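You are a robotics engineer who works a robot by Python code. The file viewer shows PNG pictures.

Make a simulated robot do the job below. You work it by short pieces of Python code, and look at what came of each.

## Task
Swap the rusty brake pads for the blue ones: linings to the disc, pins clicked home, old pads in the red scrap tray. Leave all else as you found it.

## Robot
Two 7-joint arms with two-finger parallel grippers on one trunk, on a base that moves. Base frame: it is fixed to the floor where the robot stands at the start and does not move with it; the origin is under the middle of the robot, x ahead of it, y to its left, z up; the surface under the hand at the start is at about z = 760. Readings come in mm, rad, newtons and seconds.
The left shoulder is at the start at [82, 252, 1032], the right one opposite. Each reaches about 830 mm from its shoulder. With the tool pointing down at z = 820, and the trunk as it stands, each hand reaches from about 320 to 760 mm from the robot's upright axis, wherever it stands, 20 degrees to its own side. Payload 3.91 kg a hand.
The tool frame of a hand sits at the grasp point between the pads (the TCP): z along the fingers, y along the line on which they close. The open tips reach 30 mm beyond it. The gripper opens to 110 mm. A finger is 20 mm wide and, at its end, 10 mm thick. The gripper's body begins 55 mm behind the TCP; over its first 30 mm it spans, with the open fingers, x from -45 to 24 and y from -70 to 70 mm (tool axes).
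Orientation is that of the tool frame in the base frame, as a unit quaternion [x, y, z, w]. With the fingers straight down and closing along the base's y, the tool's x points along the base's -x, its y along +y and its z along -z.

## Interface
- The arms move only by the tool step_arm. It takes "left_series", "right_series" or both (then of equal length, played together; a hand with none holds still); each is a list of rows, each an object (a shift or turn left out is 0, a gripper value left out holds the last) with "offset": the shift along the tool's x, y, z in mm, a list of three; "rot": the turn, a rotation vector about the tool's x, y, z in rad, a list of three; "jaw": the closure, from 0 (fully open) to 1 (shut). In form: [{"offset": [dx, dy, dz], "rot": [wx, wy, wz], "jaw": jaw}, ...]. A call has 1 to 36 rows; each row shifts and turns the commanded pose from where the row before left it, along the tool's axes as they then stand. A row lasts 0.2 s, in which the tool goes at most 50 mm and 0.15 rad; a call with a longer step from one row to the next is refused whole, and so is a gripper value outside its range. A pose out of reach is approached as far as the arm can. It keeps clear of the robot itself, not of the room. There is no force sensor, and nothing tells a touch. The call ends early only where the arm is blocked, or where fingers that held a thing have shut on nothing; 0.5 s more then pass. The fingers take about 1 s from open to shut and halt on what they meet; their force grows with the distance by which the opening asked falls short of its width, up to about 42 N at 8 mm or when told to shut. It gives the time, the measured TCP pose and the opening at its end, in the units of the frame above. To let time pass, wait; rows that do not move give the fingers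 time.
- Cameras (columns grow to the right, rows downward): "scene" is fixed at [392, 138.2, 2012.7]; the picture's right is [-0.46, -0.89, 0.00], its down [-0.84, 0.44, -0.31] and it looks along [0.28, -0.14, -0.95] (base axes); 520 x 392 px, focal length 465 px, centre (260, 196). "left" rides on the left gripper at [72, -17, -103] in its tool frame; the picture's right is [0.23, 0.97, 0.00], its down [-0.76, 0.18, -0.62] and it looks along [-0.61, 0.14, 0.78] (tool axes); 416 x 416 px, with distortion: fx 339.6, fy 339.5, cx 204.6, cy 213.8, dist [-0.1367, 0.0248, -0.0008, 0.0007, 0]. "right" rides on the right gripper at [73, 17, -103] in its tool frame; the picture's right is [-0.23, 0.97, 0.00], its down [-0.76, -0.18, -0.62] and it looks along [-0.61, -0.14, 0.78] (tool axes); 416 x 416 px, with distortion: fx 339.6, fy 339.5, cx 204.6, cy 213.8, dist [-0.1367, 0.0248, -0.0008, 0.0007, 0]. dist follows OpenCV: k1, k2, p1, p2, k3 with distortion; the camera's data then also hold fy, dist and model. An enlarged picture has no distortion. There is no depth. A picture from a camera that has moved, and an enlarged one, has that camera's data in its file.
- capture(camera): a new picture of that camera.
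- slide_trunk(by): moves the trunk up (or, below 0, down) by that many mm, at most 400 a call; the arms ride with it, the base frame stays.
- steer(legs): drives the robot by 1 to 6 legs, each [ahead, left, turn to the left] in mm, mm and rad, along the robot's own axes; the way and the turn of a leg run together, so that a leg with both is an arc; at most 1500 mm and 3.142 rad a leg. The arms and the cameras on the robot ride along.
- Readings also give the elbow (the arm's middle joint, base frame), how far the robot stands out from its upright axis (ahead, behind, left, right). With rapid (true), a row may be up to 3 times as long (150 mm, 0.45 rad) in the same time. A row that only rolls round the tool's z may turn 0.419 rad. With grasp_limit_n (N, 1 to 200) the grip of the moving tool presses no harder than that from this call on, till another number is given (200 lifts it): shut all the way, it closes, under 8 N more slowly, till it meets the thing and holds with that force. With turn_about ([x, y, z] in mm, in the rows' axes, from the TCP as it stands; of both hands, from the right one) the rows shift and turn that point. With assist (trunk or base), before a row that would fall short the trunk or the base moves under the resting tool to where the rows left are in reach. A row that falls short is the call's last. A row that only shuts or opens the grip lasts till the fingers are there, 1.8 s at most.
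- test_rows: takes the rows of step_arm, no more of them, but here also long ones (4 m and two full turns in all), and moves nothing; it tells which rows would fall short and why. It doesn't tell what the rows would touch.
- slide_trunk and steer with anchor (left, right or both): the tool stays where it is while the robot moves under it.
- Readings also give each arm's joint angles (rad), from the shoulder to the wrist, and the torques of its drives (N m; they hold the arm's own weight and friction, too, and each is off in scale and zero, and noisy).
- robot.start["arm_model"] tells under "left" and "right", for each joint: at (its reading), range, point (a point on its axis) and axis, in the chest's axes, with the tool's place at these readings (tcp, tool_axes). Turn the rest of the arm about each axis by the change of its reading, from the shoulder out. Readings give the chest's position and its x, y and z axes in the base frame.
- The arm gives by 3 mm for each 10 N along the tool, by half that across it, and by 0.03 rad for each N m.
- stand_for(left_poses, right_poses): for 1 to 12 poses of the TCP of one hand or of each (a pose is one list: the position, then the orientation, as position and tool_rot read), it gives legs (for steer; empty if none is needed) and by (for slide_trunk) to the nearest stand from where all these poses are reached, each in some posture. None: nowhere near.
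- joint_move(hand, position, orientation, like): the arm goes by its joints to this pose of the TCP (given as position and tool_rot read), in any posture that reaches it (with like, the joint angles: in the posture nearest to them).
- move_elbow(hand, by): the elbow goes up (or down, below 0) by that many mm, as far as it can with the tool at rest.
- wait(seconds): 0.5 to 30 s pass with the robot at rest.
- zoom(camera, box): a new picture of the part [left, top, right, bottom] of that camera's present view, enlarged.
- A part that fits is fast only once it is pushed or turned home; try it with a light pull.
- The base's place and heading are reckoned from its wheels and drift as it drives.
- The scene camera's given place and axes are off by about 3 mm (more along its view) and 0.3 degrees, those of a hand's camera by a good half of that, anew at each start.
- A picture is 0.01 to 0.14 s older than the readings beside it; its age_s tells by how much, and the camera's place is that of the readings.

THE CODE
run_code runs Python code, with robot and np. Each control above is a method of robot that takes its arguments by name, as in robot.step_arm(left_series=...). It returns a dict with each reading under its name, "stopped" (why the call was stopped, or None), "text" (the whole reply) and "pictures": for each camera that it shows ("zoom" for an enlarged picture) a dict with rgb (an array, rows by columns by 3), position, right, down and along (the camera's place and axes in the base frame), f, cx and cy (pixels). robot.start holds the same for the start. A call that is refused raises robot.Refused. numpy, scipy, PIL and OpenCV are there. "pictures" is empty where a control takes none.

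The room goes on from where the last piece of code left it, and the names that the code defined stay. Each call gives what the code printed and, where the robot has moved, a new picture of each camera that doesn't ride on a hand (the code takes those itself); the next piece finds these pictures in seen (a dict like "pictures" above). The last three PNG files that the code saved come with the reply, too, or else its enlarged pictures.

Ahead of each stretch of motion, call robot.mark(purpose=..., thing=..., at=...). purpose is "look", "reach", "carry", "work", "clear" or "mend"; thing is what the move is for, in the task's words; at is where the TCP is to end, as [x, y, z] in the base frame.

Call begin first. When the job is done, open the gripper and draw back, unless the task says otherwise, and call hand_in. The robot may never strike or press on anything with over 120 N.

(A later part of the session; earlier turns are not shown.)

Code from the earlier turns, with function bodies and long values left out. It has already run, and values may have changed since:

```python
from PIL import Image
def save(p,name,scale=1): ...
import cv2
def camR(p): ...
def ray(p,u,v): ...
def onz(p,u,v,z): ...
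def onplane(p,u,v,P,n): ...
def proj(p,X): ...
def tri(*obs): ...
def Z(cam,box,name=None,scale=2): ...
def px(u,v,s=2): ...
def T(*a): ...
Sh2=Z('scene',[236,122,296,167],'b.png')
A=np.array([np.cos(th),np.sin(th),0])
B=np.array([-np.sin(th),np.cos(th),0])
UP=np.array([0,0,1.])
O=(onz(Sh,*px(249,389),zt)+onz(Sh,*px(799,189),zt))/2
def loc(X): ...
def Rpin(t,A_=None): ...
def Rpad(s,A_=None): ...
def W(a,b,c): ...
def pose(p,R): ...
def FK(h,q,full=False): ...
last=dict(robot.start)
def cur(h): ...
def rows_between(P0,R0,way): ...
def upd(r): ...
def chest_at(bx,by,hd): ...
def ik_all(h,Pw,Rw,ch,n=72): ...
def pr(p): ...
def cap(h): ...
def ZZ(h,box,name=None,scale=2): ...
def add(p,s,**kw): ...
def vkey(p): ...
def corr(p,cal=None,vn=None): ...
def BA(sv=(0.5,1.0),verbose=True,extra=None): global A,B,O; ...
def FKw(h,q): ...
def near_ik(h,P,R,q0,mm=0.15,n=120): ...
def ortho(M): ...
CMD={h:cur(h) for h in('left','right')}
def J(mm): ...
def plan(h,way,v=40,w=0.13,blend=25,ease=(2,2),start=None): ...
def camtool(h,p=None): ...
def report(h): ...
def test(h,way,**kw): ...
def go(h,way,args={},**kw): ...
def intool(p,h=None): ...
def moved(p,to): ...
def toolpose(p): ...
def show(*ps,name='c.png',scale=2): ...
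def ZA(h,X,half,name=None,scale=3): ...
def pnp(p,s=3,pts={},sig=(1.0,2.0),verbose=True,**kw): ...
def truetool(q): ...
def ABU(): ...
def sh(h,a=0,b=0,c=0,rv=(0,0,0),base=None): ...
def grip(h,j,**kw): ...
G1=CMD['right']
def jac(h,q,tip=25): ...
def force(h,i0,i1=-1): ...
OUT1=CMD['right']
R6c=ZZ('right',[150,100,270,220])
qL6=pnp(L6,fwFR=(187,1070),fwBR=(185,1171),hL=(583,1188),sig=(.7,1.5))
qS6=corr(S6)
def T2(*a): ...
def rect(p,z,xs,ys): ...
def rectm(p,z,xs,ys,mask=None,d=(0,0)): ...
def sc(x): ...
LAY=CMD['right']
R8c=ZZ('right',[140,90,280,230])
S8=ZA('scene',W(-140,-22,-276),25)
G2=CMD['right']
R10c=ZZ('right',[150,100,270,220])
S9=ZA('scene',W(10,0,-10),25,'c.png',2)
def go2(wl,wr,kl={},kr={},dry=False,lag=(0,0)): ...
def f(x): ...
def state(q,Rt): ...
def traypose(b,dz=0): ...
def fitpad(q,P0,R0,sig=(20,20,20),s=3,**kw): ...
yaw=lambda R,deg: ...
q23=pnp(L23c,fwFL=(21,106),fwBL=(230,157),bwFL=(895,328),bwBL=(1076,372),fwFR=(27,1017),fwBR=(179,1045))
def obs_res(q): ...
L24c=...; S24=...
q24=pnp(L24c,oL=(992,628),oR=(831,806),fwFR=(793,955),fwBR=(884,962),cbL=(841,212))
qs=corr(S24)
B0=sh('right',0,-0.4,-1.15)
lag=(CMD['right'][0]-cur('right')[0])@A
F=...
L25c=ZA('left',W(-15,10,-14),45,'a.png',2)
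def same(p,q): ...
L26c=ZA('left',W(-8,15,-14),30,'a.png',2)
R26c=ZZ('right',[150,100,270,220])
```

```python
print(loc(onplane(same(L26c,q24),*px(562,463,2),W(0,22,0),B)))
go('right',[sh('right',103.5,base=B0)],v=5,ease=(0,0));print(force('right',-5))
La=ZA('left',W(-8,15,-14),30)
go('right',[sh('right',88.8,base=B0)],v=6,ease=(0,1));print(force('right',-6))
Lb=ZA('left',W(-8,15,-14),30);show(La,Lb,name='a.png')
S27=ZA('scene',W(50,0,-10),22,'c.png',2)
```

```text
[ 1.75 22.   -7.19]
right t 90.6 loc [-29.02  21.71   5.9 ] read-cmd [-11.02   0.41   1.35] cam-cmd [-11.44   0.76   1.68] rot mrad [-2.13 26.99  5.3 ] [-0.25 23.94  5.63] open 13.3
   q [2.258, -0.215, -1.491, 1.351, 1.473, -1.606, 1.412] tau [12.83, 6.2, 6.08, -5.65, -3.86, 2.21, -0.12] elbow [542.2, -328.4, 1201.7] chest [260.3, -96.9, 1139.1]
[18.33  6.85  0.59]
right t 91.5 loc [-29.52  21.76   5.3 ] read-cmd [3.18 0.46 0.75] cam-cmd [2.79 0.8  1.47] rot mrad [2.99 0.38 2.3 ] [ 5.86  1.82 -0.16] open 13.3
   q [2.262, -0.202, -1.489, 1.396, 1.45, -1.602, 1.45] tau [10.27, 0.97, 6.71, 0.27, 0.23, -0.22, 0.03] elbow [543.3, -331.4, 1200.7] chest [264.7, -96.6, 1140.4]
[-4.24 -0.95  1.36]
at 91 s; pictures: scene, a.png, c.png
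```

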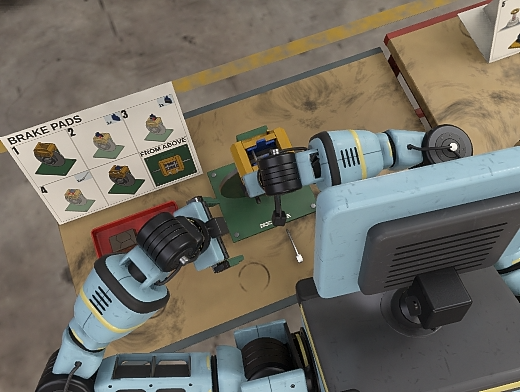

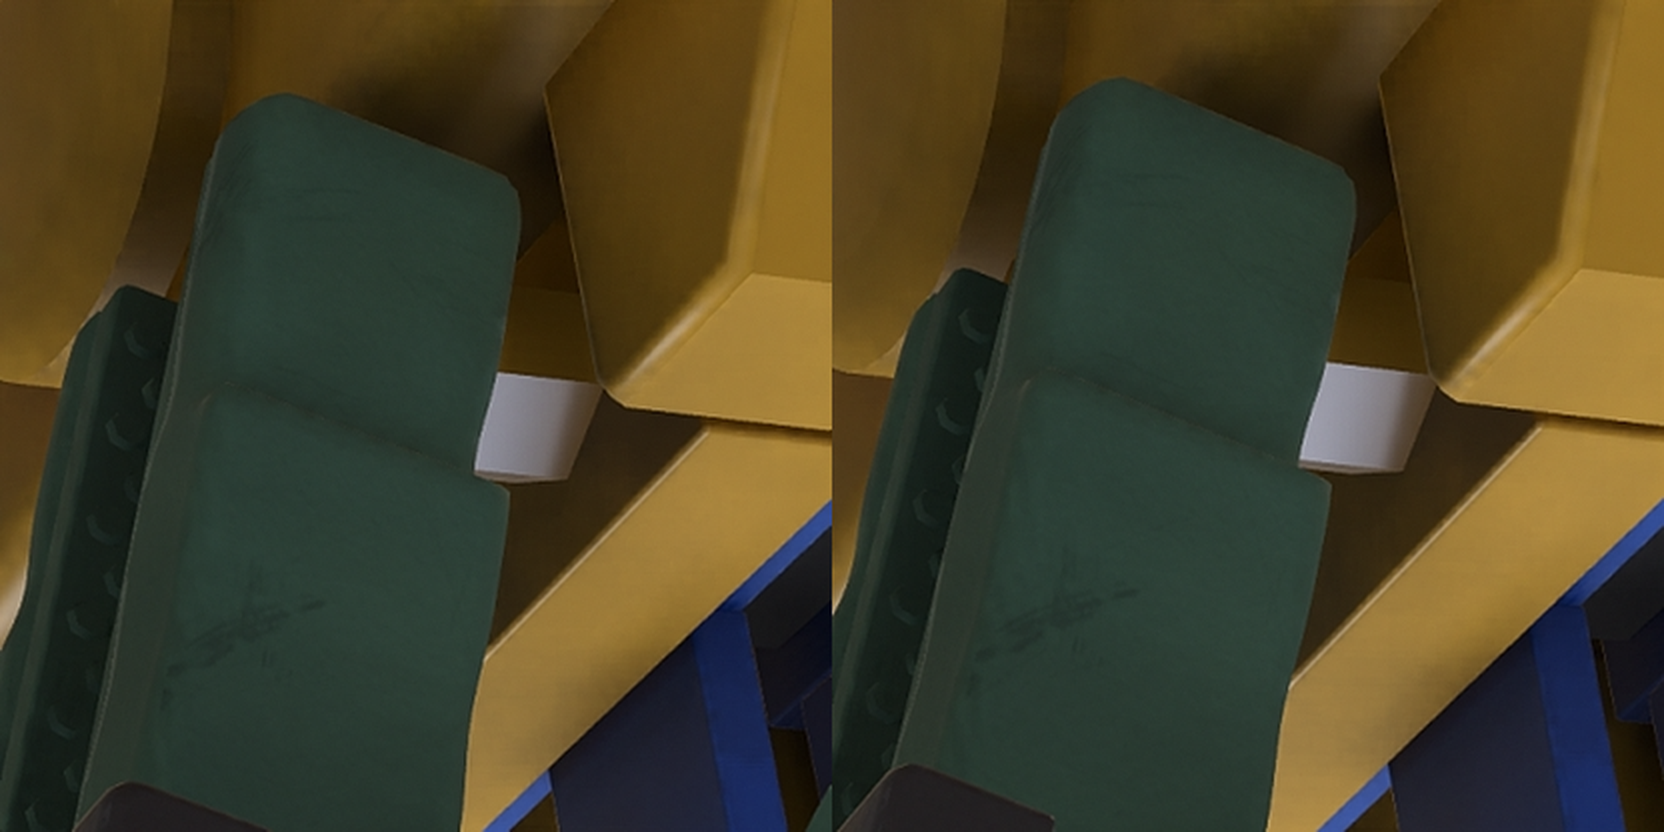

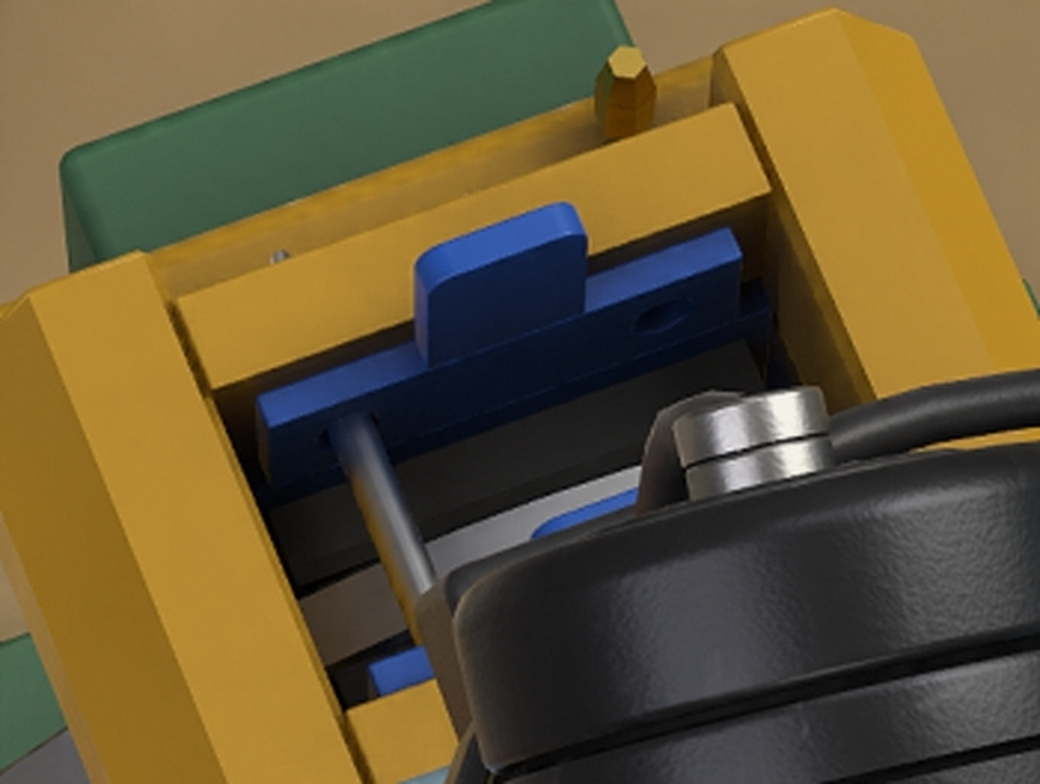

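```python
robot.mark(purpose='clear',thing='left pin',at=[float(x) for x in W(-62,21,4)])
upd(robot.step_arm(right_series=[{'jaw':J(25)}]))
G=sh('right',0,0,0.6,base=LAY)
robot.mark(purpose='reach',thing='right pin',at=[float(x) for x in G[0]])
S28=ZA('scene',W(-140,-22,-276),25)
way=[sh('right',-32),sh('right',c=45,base=G),G];kw=dict(v=[16,40,14],ease=(1,1))
test('right',way,**kw)
go('right',way,**kw)
R28c=ZZ('right',[140,90,280,230]);show(R8c,R28c,name='a.png')
show(S8,S28,name='b.png',scale=1.5)
L28=ZA('left',W(-8,10,-14),35,'c.png',2)
```

```text
13 rows: every row is in reach
right t 95.0 loc [-194.65  -22.54 -250.7 ] read-cmd [ 2.35 -0.54  0.7 ] cam-cmd [ 1.17 -0.24  0.82] rot mrad [-3.11 -3.76  0.01] [-0.39 -3.54 -0.27] open 25.4
   q [1.899, -0.152, -1.967, 1.946, 1.028, -1.414, 2.072] tau [7.88, -1.66, 5.89, 1.24, -0.15, -0.04, -0.01] elbow [546.2, -349.0, 1070.0] chest [263.6, -96.7, 1137.2]
at 95 s; pictures: scene, a.png, b.png, c.png
```

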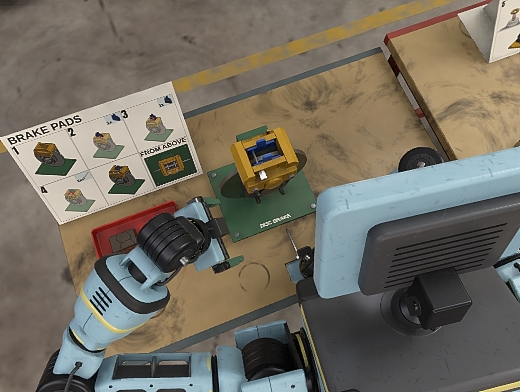

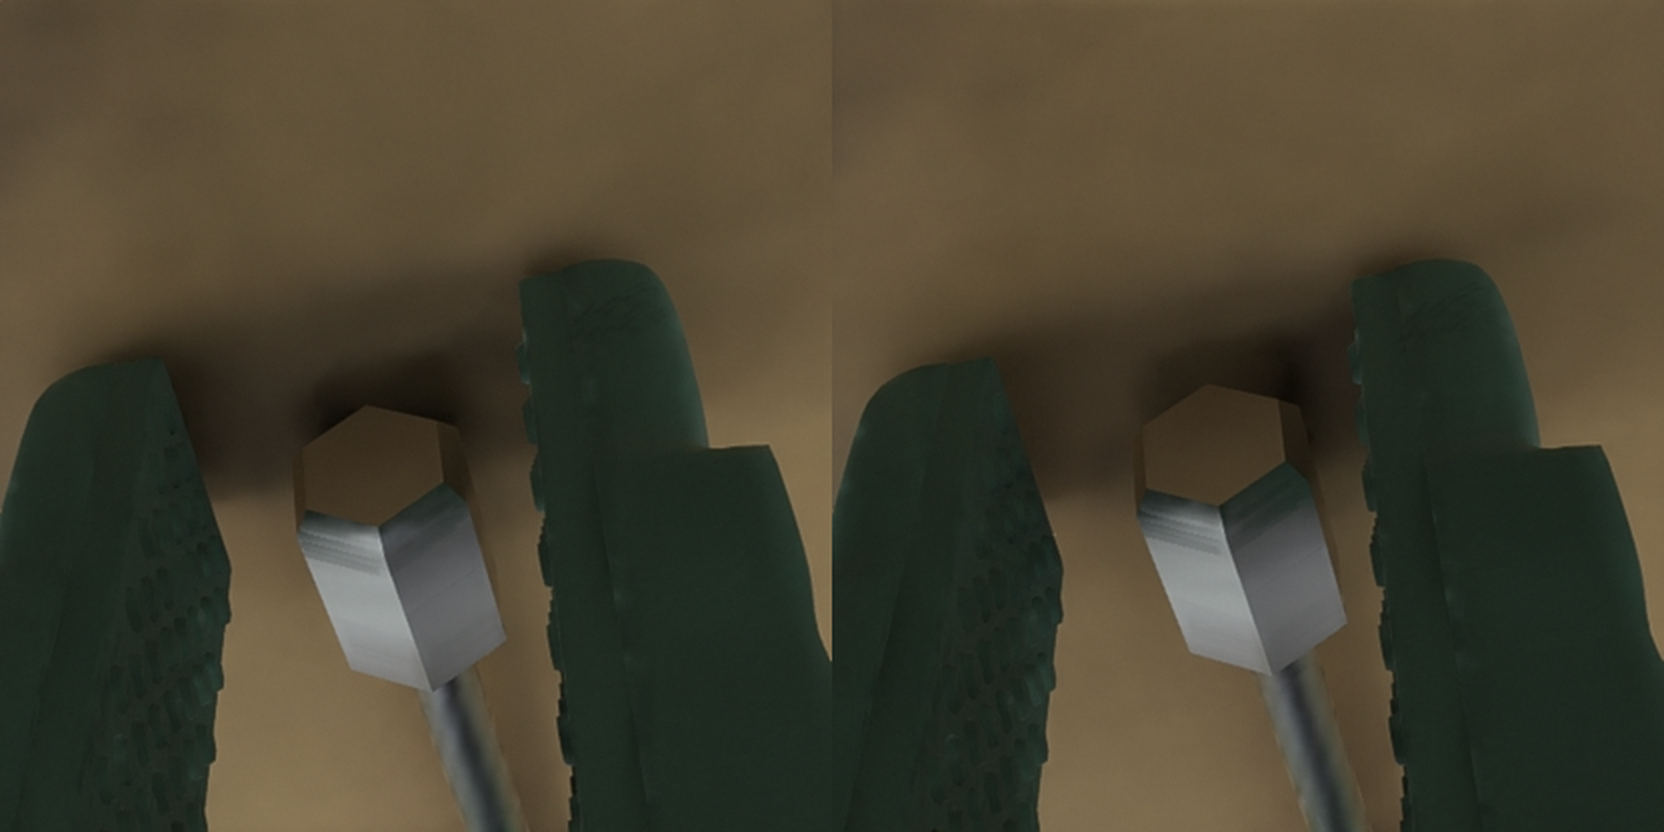

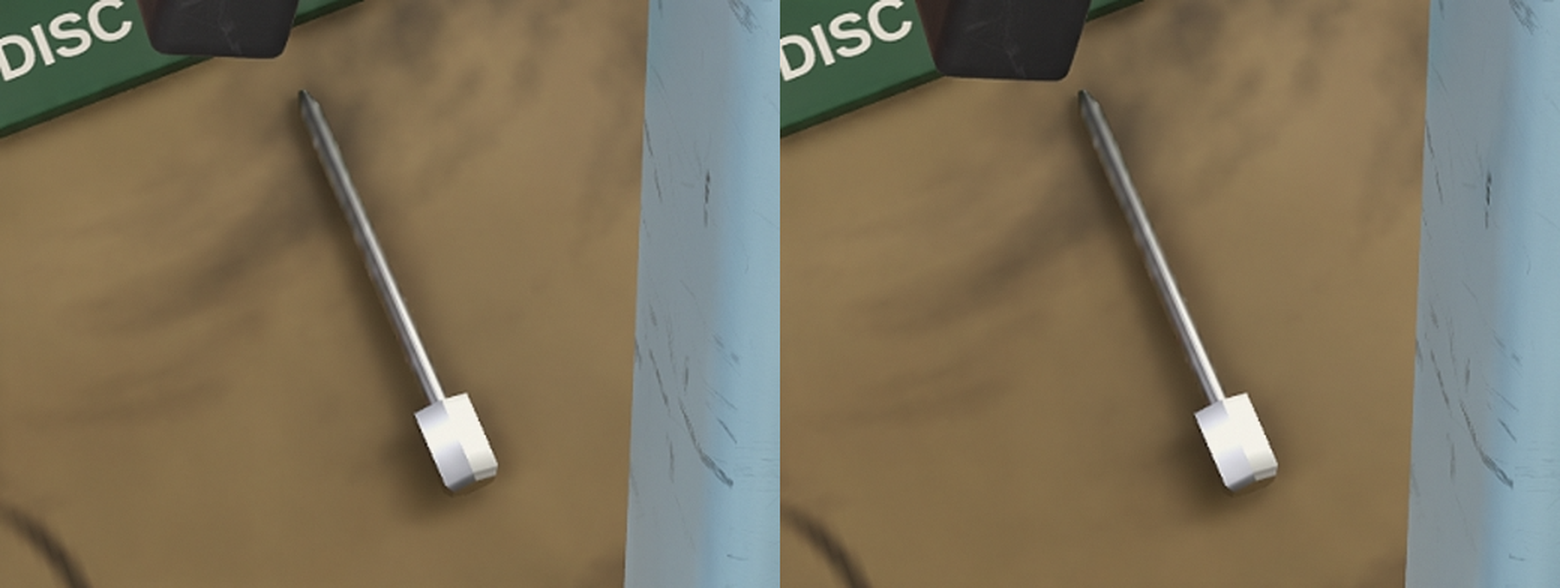

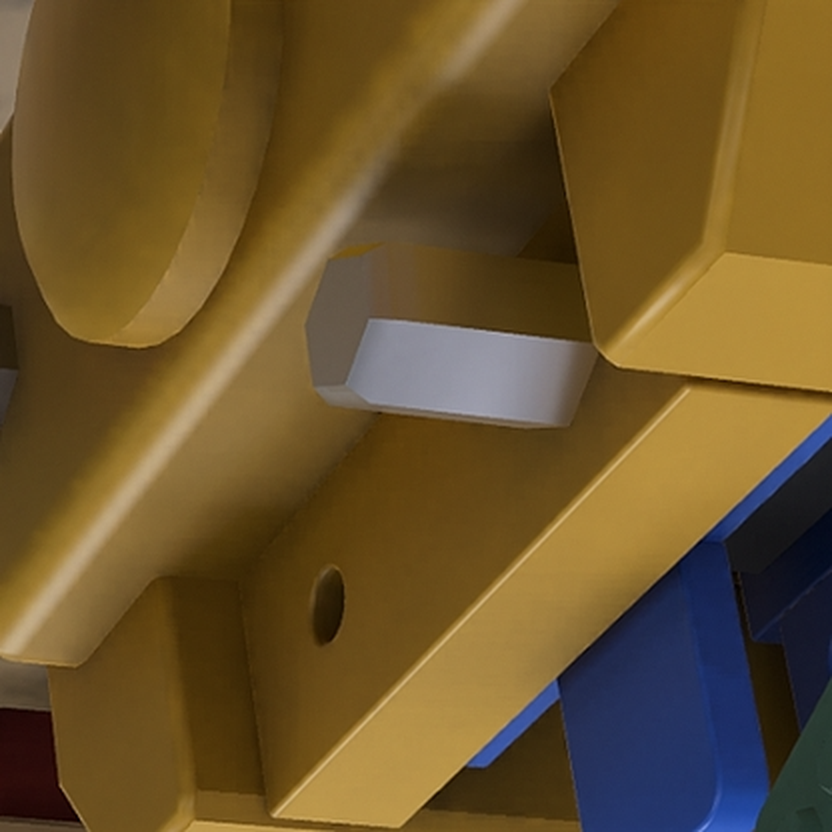

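```python
P1,R1_=sh('right',-2.0,0.9,0)
upd(robot.step_arm(right_series=rows_between(*CMD['right'],[(P1,R1_,J(19))])+[{'jaw':1.0}]));CMD['right']=(P1,R1_);report('right')
R29c=ZZ('right',[150,100,270,220])
if 12.5<last['right_opening']<15.8:
    E=sh('right',-2.5,0.5,-0.8,(0,-17,0),base=OUT1)
    way=[sh('right',c=25),sh('right',-45,0,-3,base=E),E];kw=dict(v=[15,38,15],ease=(1,1))
    robot.mark(purpose='carry',thing='right pin',at=[float(x) for x in G1[0]])
    go('right',way,**kw)
    L30c=ZA('left',W(-45,-10,-14),70,'a.png',3)
    S30=ZA('scene',W(-25,-10,-10),24,'c.png',2)
    R30c=ZZ('right',[150,100,270,220]);show(R6c,R29c,R30c,name='b.png',scale=1.3)
```

```text
right t 95.7 loc [-198.17  -21.61 -251.4 ] read-cmd [ 0.83 -0.51  0.  ] cam-cmd [-0.59 -0.61  0.64] rot mrad [-3.18  0.21  1.97] [0.55 0.11 0.31] open 13.3
   q [1.897, -0.155, -1.965, 1.948, 1.03, -1.417, 2.075] tau [7.91, -1.05, 6.04, 1.68, -0.12, -0.06, -0.1] elbow [544.1, -348.3, 1066.4] chest [263.5, -96.5, 1137.2]
right t 98.6 loc [-122.66  -22.39    9.4 ] read-cmd [ 0.34 -0.59  2.2 ] cam-cmd [-0.52 -0.08  1.08] rot mrad [ 0.48 -1.6  -2.06] [ 3.89 -0.11 -3.  ] open 13.3
   q [2.278, -0.054, -1.436, 1.855, 1.491, -1.682, 1.752] tau [10.21, 1.45, 7.04, -0.7, -0.31, -0.03, -0.04] elbow [538.5, -380.1, 1206.8] chest [263.8, -95.8, 1138.6]
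at 99 s; pictures: scene, a.png, c.png, b.png
```

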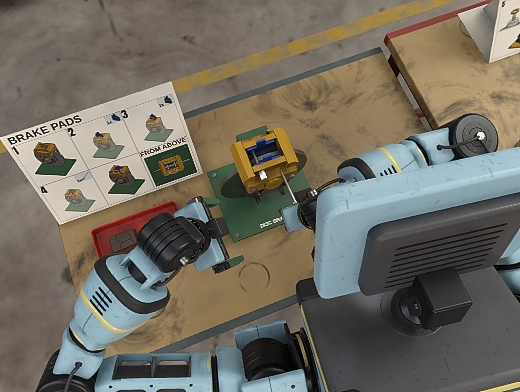

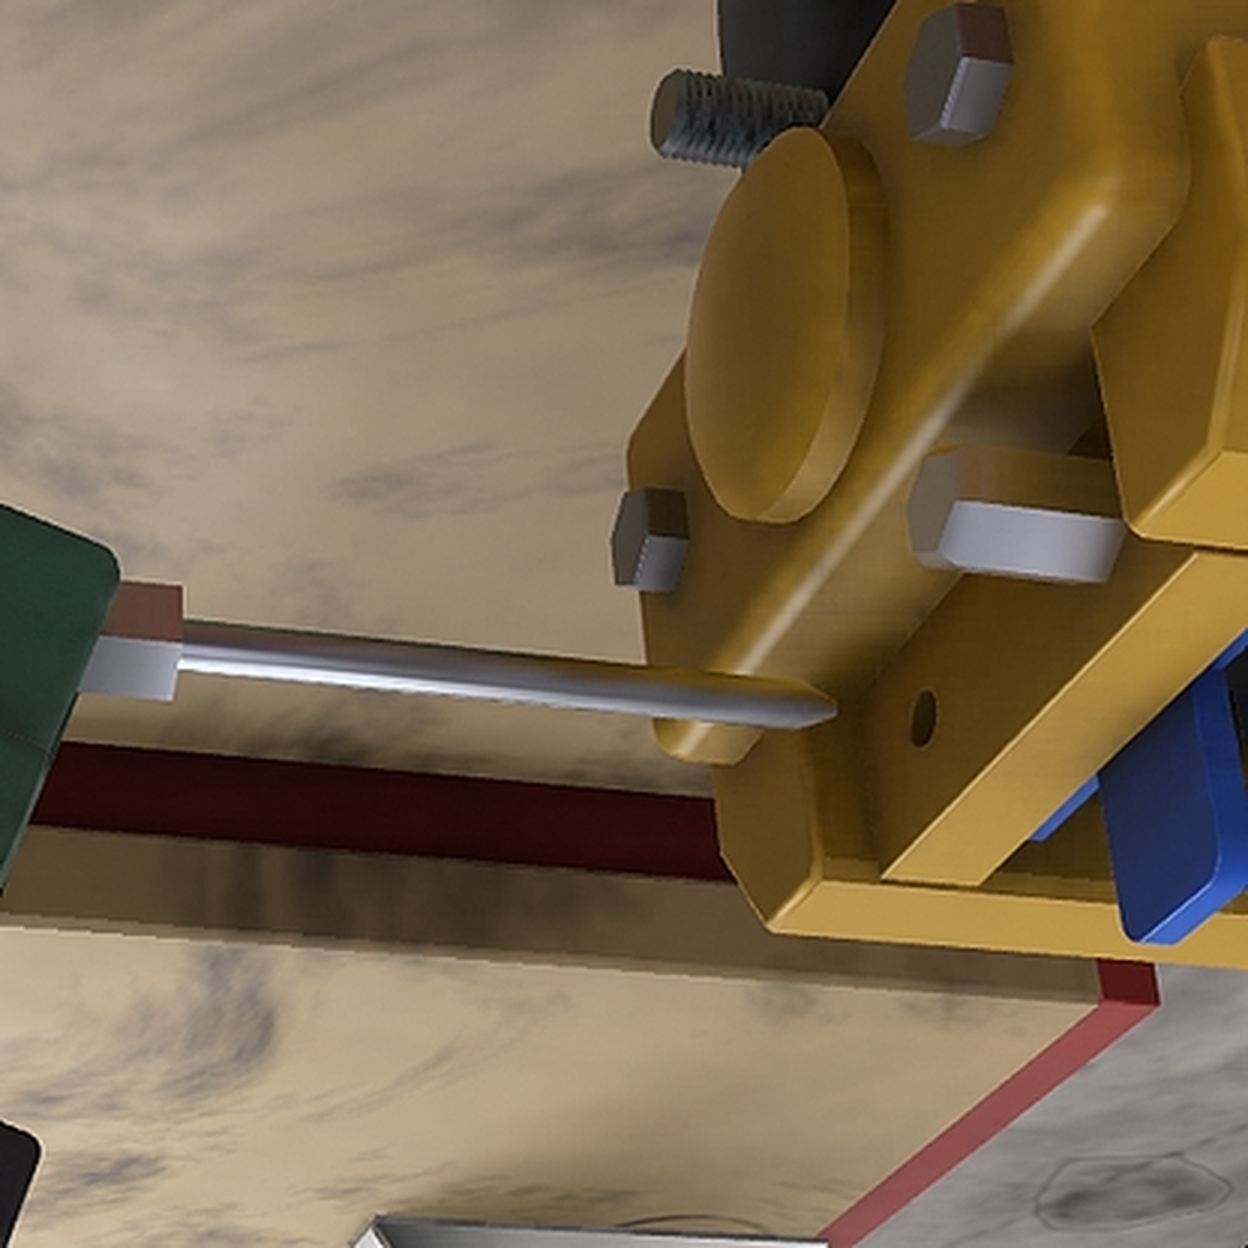

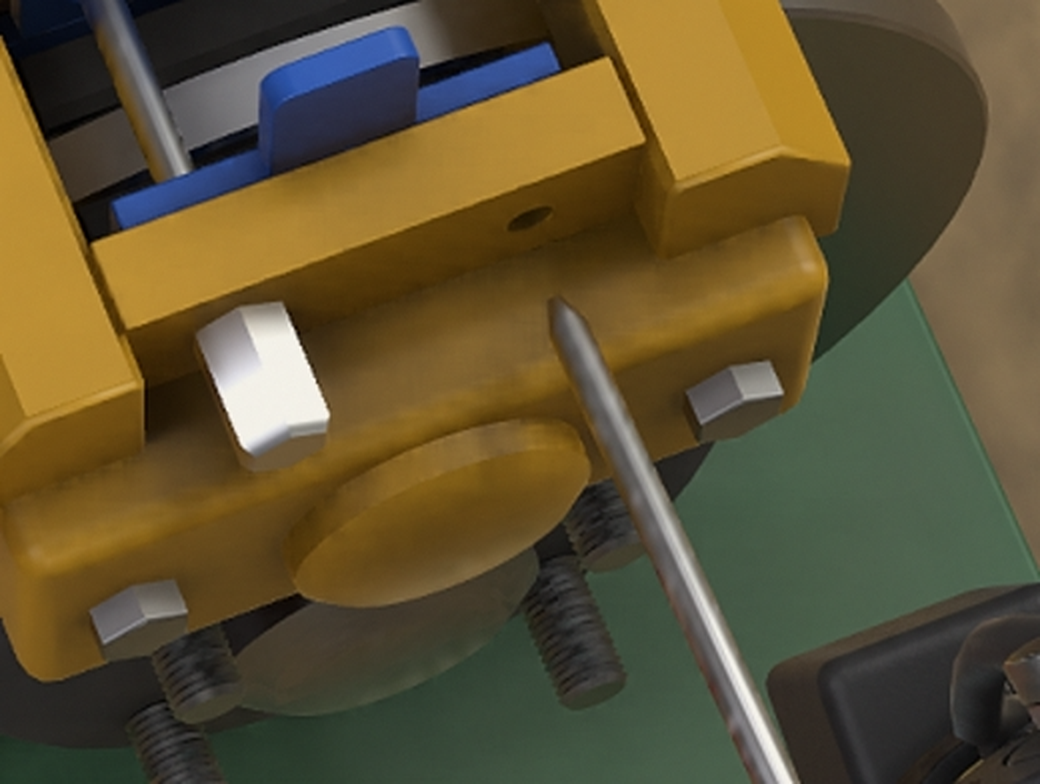

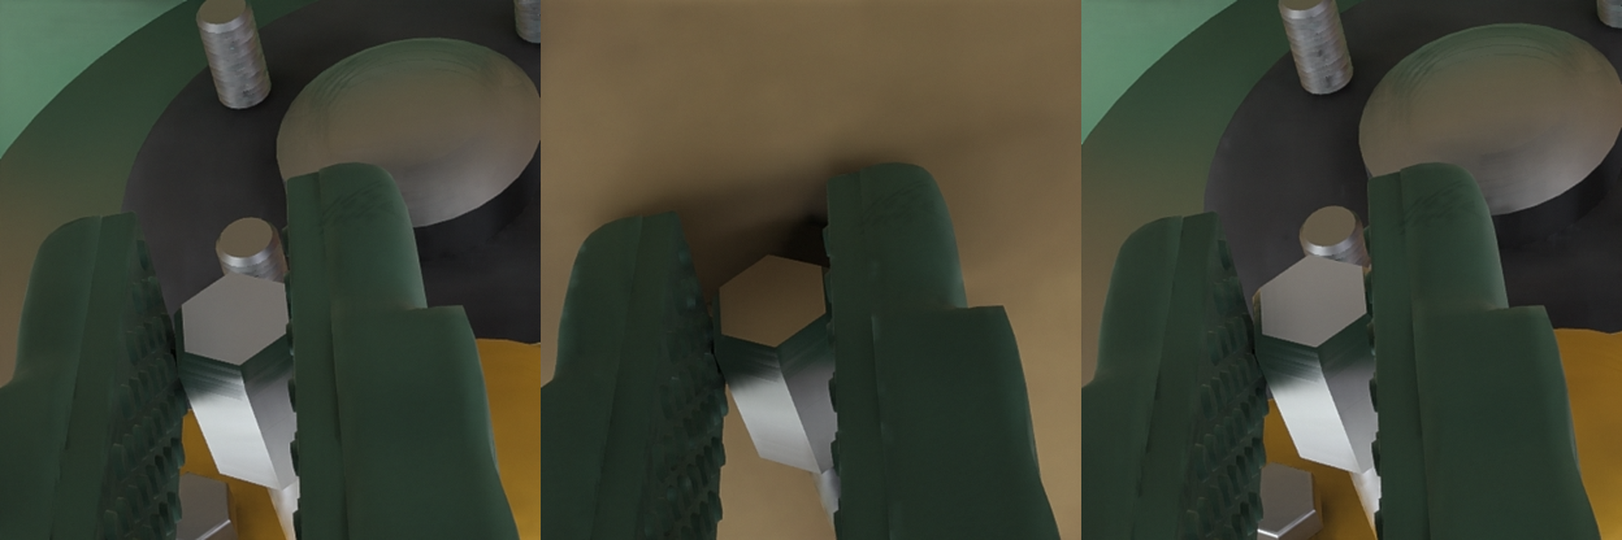

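```python
q30=pnp(L30c,oR=(923,718),fwFR=(882,879),fwBR=(980,885),cbL=(935,78),cbR=(630,540));qs=corr(S30)
tip,r=T2((q30,836,711,3),(qs,557,298,2));hole,r2=T2((q30,923,718,3),(qs,530,218,2));print(tip,r,hole,r2)
def line_at(a):
    # pin axis as the meet of two planes
    n=[];o=[]
    for q,s,u1,u2 in((q30,3,(190,646),(790,703)),(qs,2,(567,324),(775,775))):
        o1,d1=ray(q,*px(*u1,s));_,d2=ray(q,*px(*u2,s));n.append(np.cross(d1,d2));o.append(o1)
    return loc(np.linalg.solve(np.array(n+[A]),[n[0]@o[0],n[1]@o[1],A@W(a,0,0)]))
print(line_at(-20),line_at(-90))
print('ridge back',loc(onplane(q30,*px(172,702,3),W(0,-22,0),B)))
print('finger corner',loc(onplane(q30,*px(120,560,3),W(0,-12,0),B)),'left pin then',loc(onplane(q24,*px(179,425,3),W(0,32,0),B)))
```

```text
pnp [-0.57  0.33  0.14 -1.6   1.93  0.45] rms 0.52
[-12.39 -20.94 -13.27] [0.07, 0.07] [  0.19 -22.2  -14.18] [0.16, 0.16]
[-20.   -20.97 -13.8 ] [-90.   -22.68 -14.92]
ridge back [-95.21 -22.    -6.85]
finger corner [-103.05  -12.    -18.82] left pin then [-101.44   32.    -21.28]
at 99 s; pictures: none, as the robot has not moved
```

```python
def strip(q,b0,z0,n,aa=np.arange(-100,5,.15),tt=np.arange(-9,9,.1)):
    a_,t_=np.meshgrid(aa,tt);X=O+a_.reshape(-1,1)*A+b0*B+z0*UP+t_.reshape(-1,1)*n
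    uv=proj(q,X).astype(np.float32).reshape(len(tt),len(aa),2);im=cv2.remap(q['rgb'],uv[...,0],uv[...,1],cv2.INTER_CUBIC)
    for y in(60,120): im[y,::6]=(0,255,0)
    return im
S31=ZA('scene',W(-50,-22,-14),25)
ims=[strip(corr(S31),-22.1,-14,B),strip(qS6,-22.1,-14,B),strip(q30,-22.1,-14,UP),strip(qL6,-22.1,-14,UP)]
im=np.vstack(ims);Image.fromarray(im).resize((im.shape[1]*2,im.shape[0]*2),Image.LANCZOS).save('a.png')
```

```text
at 99 s; pictures: a.png
```

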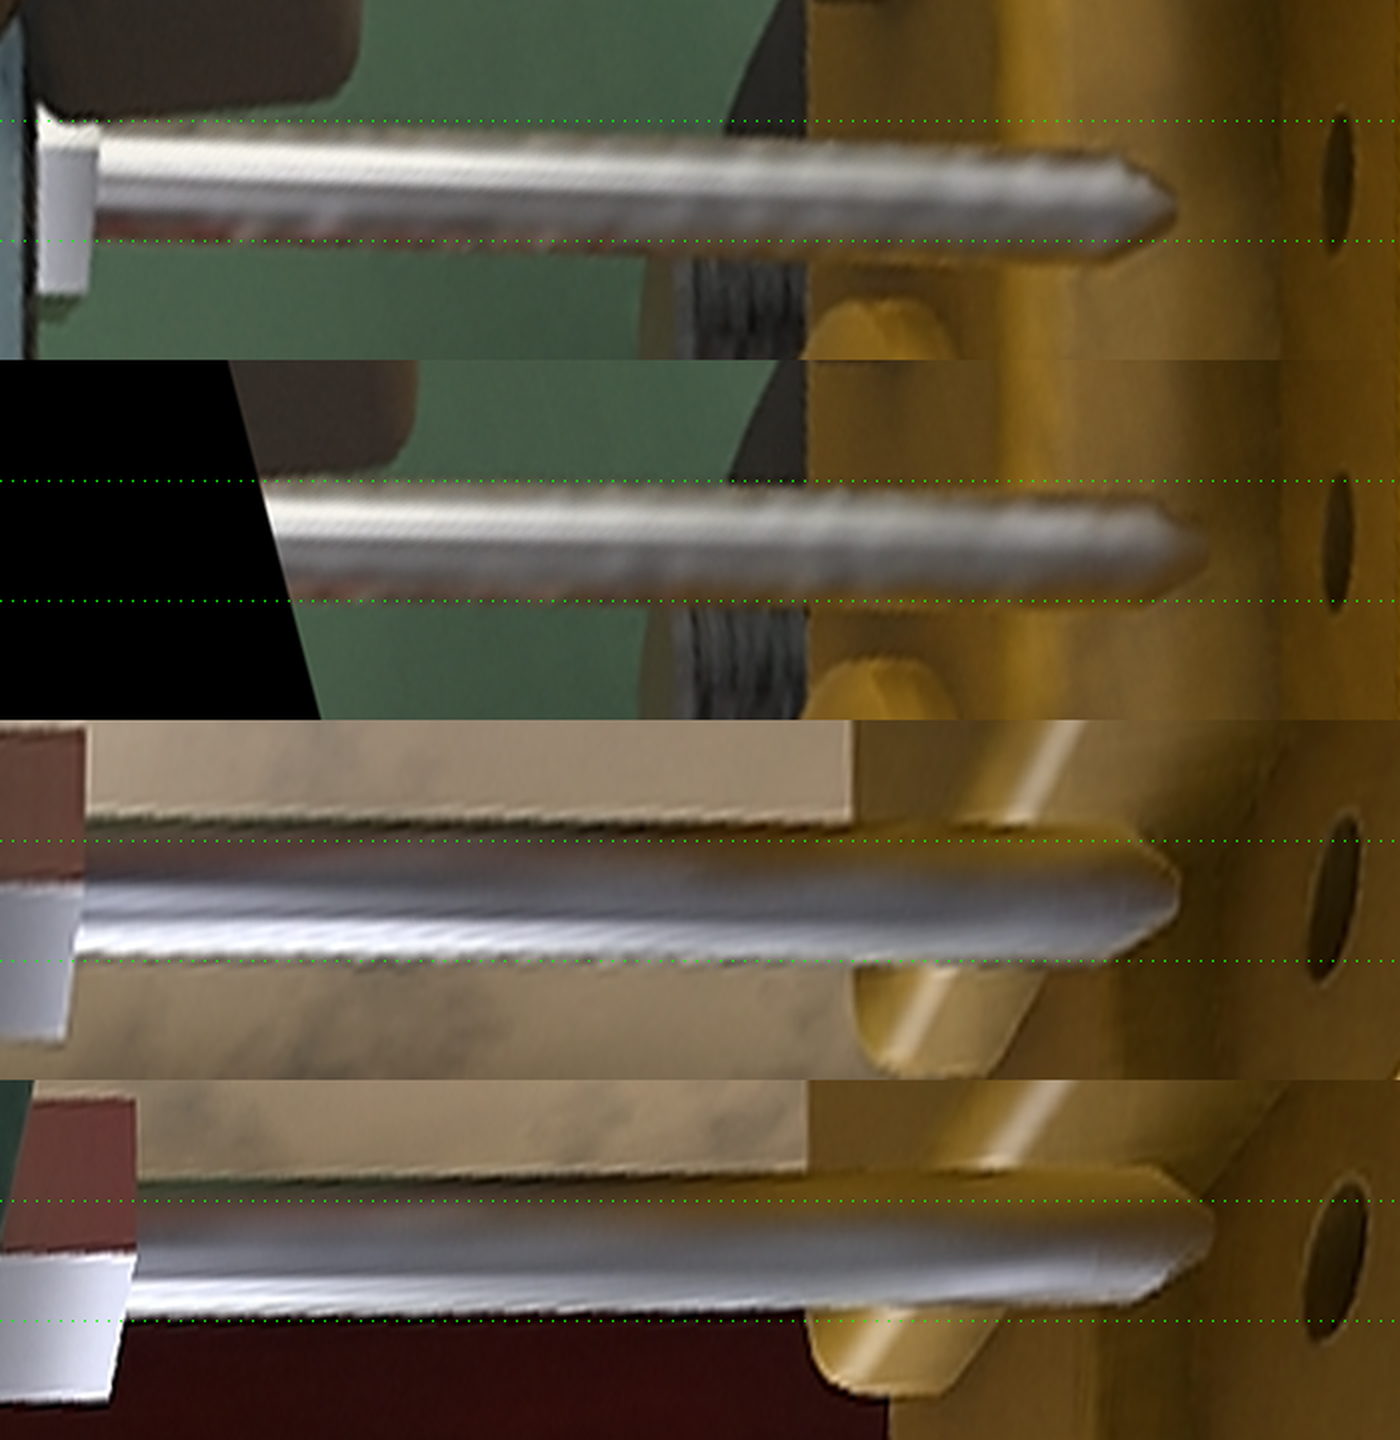

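```python
robot.mark(purpose='work',thing='right pin',at=[float(x) for x in G1[0]])
B1=sh('right',0.3,0.5,1.0,(0,13,-15))
go('right',[sh('right',6,base=B1),sh('right',40,base=B1)],v=[4,8],ease=(0,0),blend=2)
F=force('right',-2);print(F)
lag=(CMD['right'][0]-cur('right')[0])@A
if lag<2.5 and abs(F[0])<5:
    go('right',[sh('right',79,base=B1)],v=8,ease=(0,1))
    F=force('right',-3);print(F)
L31c=ZA('left',W(-15,-15,-14),40,'a.png',2)
S32=ZA('scene',W(30,0,-10),22,'c.png',2)
```

```text
right t 100.1 loc [-82.06 -23.08   8.5 ] read-cmd [ 0.64 -1.78  0.3 ] cam-cmd [-0.31 -1.29 -0.26] rot mrad [-4.98 -4.39  4.03] [-2.68 -2.1   2.71] open 13.3
   q [2.269, -0.052, -1.463, 1.723, 1.48, -1.655, 1.628] tau [10.49, 1.63, 6.98, -0.63, -0.36, 0.09, -0.09] elbow [540.8, -380.4, 1207.9] chest [263.2, -95.5, 1140.1]
[ 0.18  0.44 -0.02]
right t 101.7 loc [-47.85 -22.24  10.4 ] read-cmd [-4.15 -0.94  2.2 ] cam-cmd [-4.34  0.45  1.79] rot mrad [-3.51  9.69  0.09] [-0.81  8.08  0.35] open 13.3
   q [2.255, -0.07, -1.466, 1.587, 1.466, -1.642, 1.511] tau [11.01, 3.13, 6.17, -2.59, -1.95, 0.85, -0.19] elbow [541.8, -375.1, 1200.8] chest [262.9, -96.2, 1139.4]
[ 8.79  3.31 -1.94]
at 102 s; pictures: scene, a.png, c.png
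```

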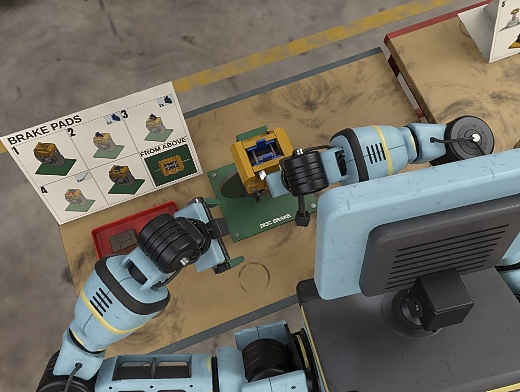

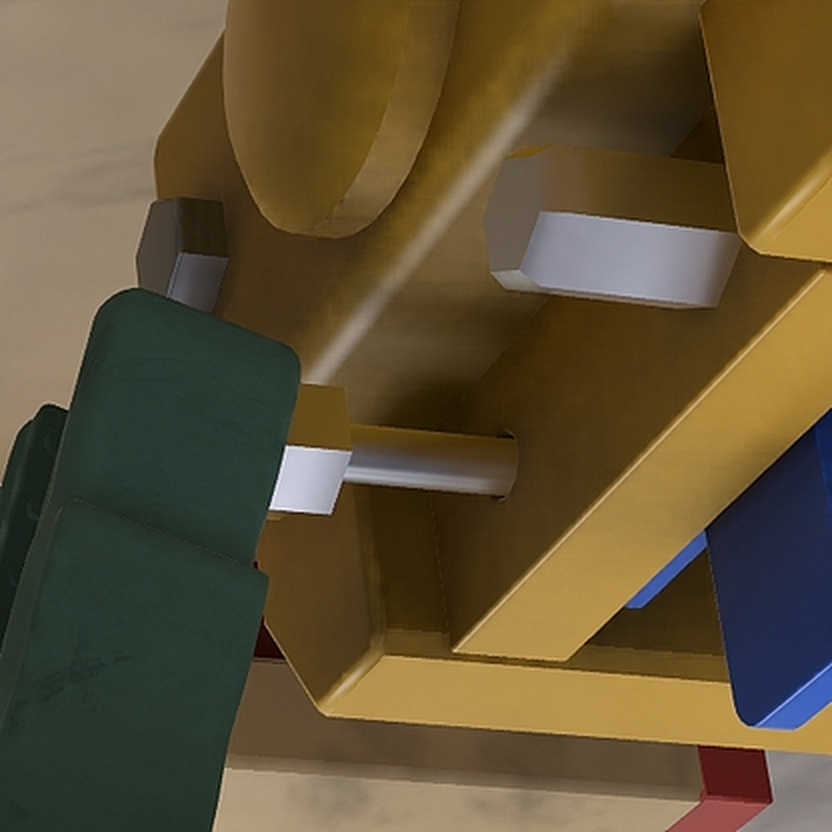

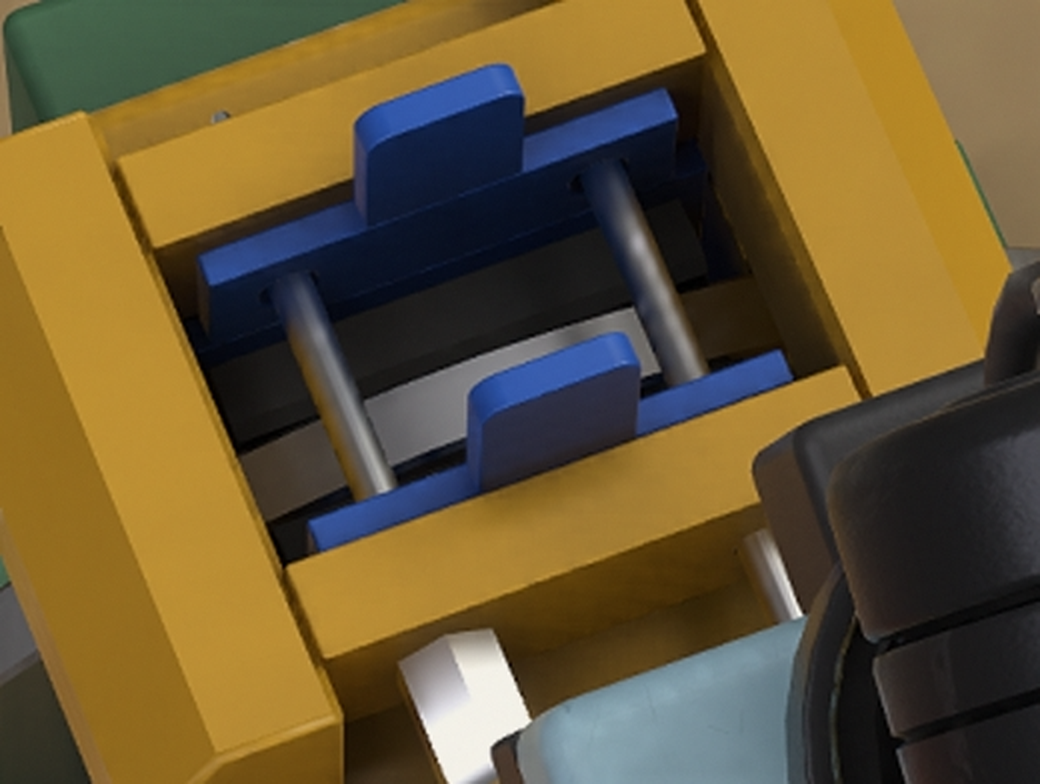

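```python
go('right',[sh('right',106.3,0,-0.3,base=B1)],v=5,ease=(0,1))
print(force('right',[-4,-3]))
L32c=ZA('left',W(-8,-20,-14),30,'a.png',2)
S33=ZA('scene',W(50,0,-10),22,'c.png',2)
R33c=ZZ('right',[150,100,370,320],'b.png',3)
```

```text
right t 103.1 loc [-27.59 -21.78   9.9 ] read-cmd [-11.19  -0.48   2.  ] cam-cmd [-11.03   0.29   2.  ] rot mrad [-5.52 20.01  3.75] [-3.03 20.91  2.59] open 13.3
   q [2.244, -0.089, -1.47, 1.489, 1.461, -1.634, 1.428] tau [11.75, 4.05, 6.08, -5.27, -3.85, 2.64, -0.2] elbow [541.0, -368.5, 1195.9] chest [260.4, -96.1, 1139.4]
[20.2   9.16 -3.58]
at 103 s; pictures: scene, a.png, c.png, b.png
```

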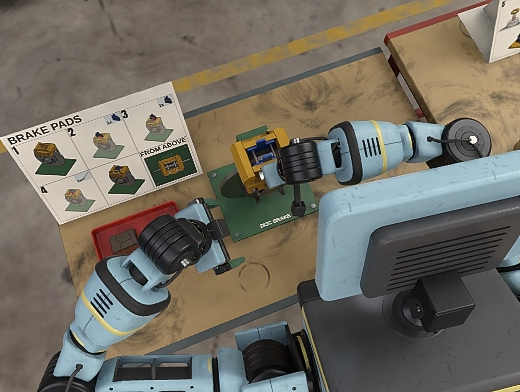

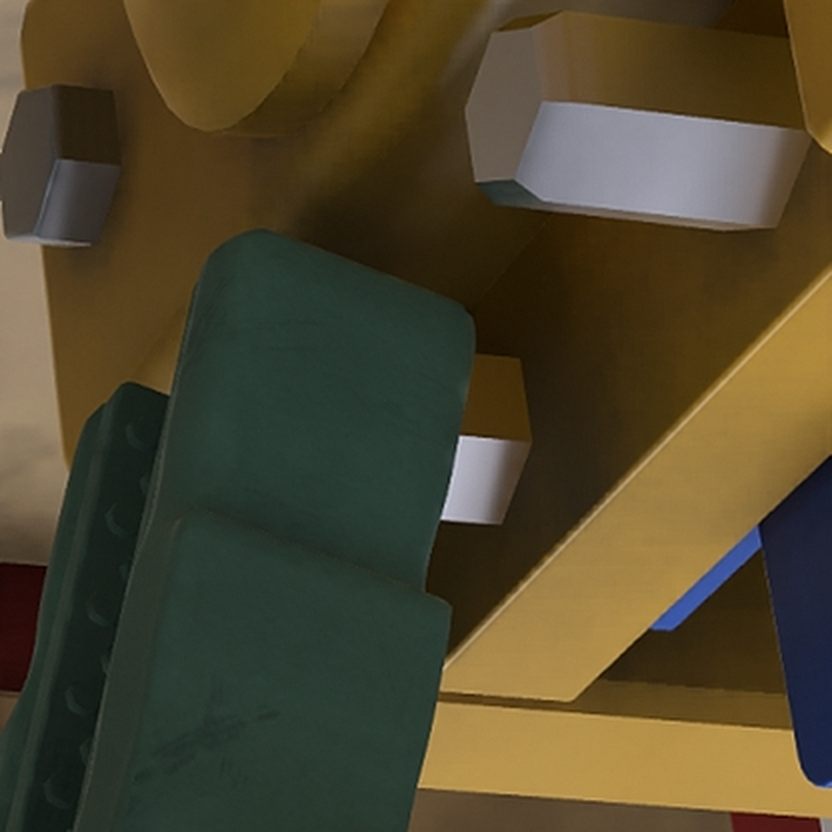

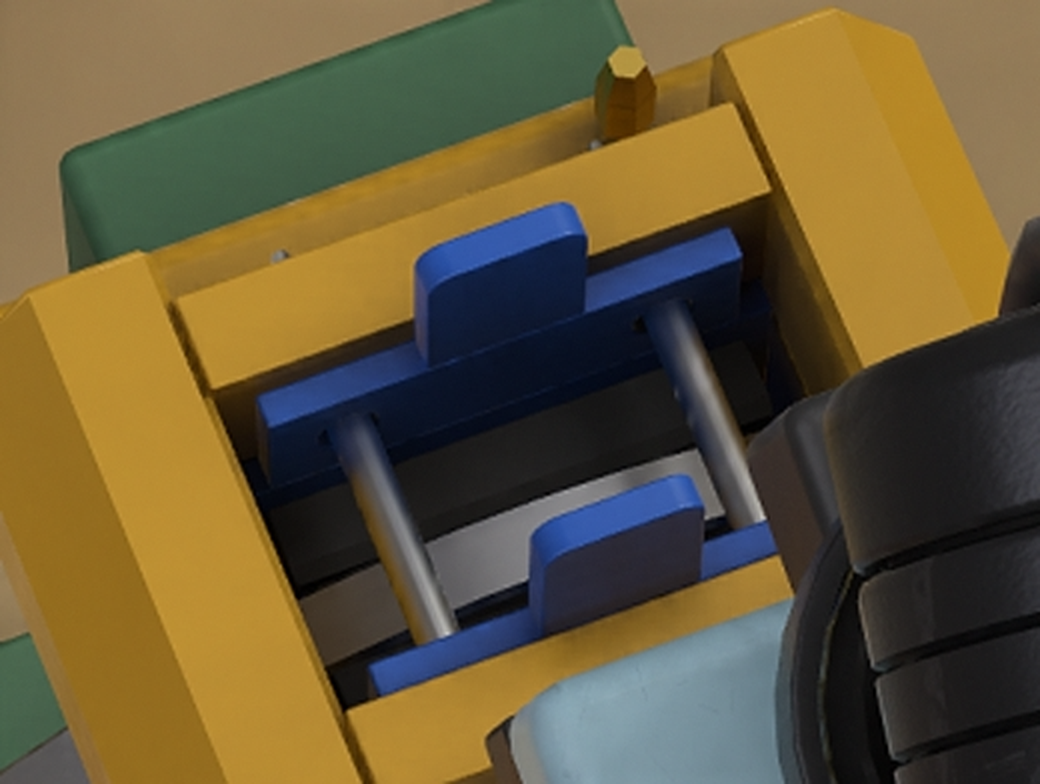

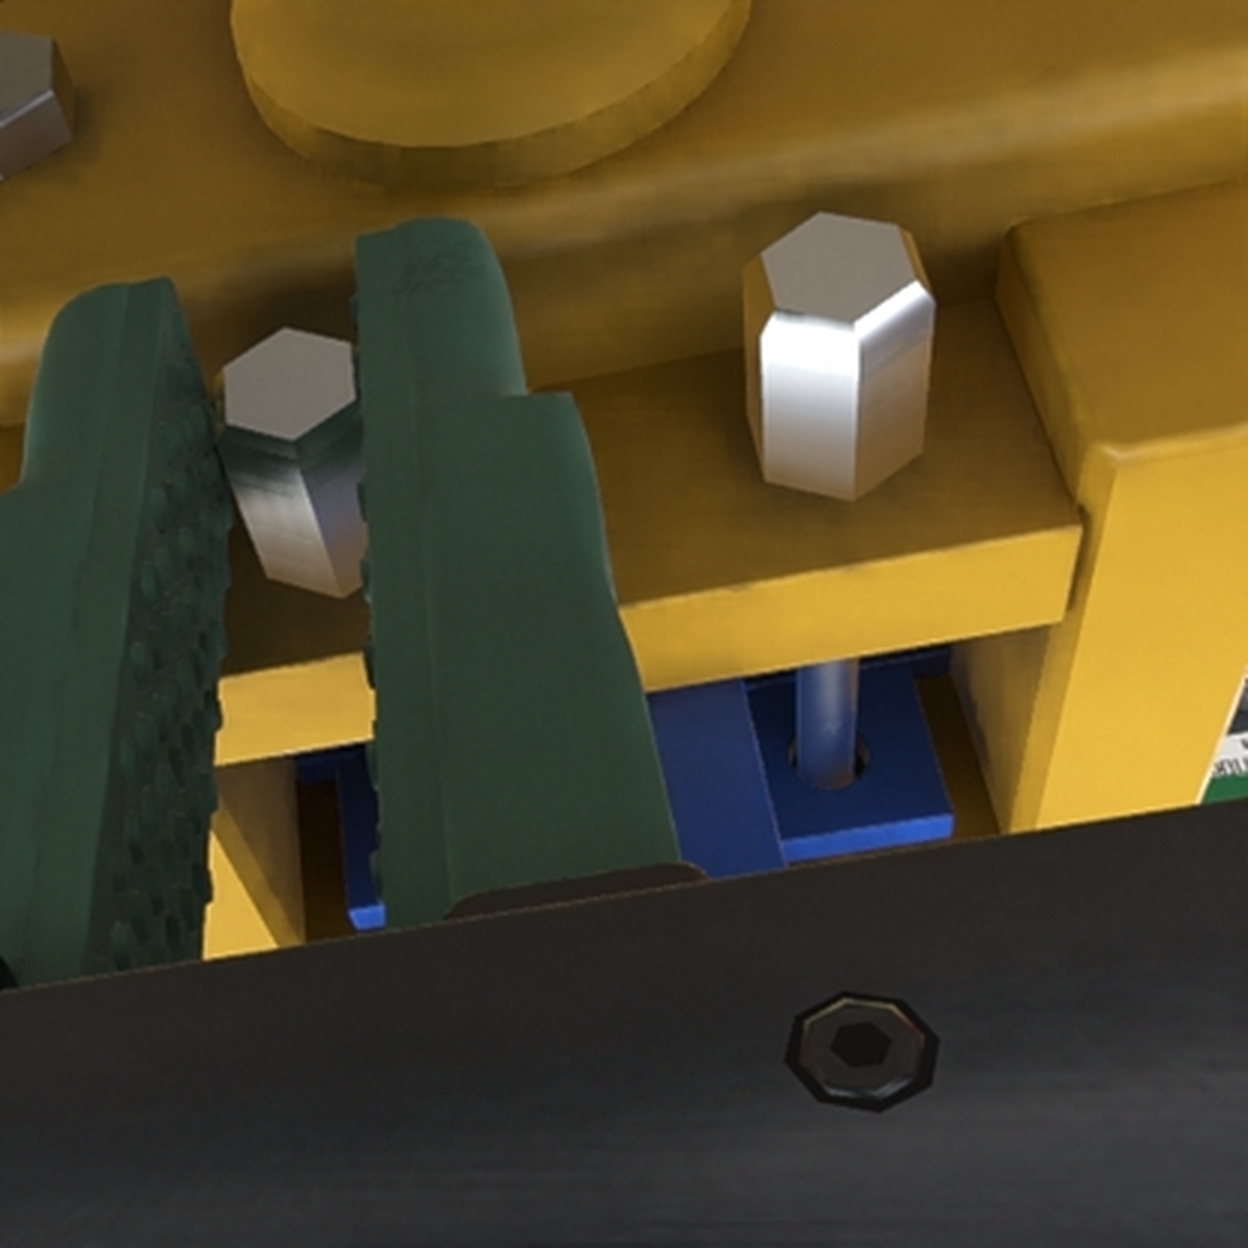

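```python
q=pnp(L32c,s=2,fwBR=(574,701),cbR=(28,163),rLb=(775,229),hL=(507,104))
print(loc(onplane(q,*px(500,525,2),W(0,-22,0),B)))
q=pnp(R33c,hL=(840,267),rLb=(853,501),fwFL=(1082,525),fwBL=(1060,621))
print(loc(onplane(q,*px(342,599,3),W(0,0,-6.3),UP)),loc(onplane(q,*px(290,384,3),W(0,0,-13.8),UP)))
for p,uvs in((Sh2,((216,338),(520,230))),(S33,((280,252),(597,143)))): print([loc(onplane(corr(p),*px(*uv),W(0,0,-13),UP)) for uv in uvs])
go('right',[sh('right',91.5,0,-0.3,base=B1)],v=6,ease=(0,1));print(force('right',[-5,-4]))
Lb=ZA('left',W(-8,-20,-14),30);show(L32c,Lb,name='a.png')
S34=ZA('scene',W(50,0,-10),22,'c.png',2)
```

```text
pnp [-1.12 -2.17 -0.87  0.99  5.24 -0.3 ] rms 1.12
[ -0.16 -22.    -6.15]
pnp [-0.88 -0.77  1.75 -0.85  1.45 -1.74] rms 0.41
[  0.32 -21.96  -6.3 ] [-19.68 -21.48 -13.8 ]
[array([ 81.31,  21.93, -13.  ]), array([ 81.35, -21.98, -13.  ])]
[array([ 81.83,  21.57, -13.  ]), array([ 81.39, -22.8 , -13.  ])]
right t 104.0 loc [-27.74 -21.29   8.9 ] read-cmd [3.46 0.01 1.  ] cam-cmd [ 2.22 -0.12  1.15] rot mrad [-0.72 -4.64  2.69] [ 1.86 -5.54  2.39] open 13.3
   q [2.244, -0.073, -1.468, 1.536, 1.436, -1.628, 1.463] tau [10.84, 0.62, 6.7, 0.29, 0.55, -0.16, 0.07] elbow [543.1, -375.5, 1198.5] chest [264.2, -96.2, 1139.0]
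[-4.05 -0.62 -0.06]
at 104 s; pictures: scene, a.png, c.png
```

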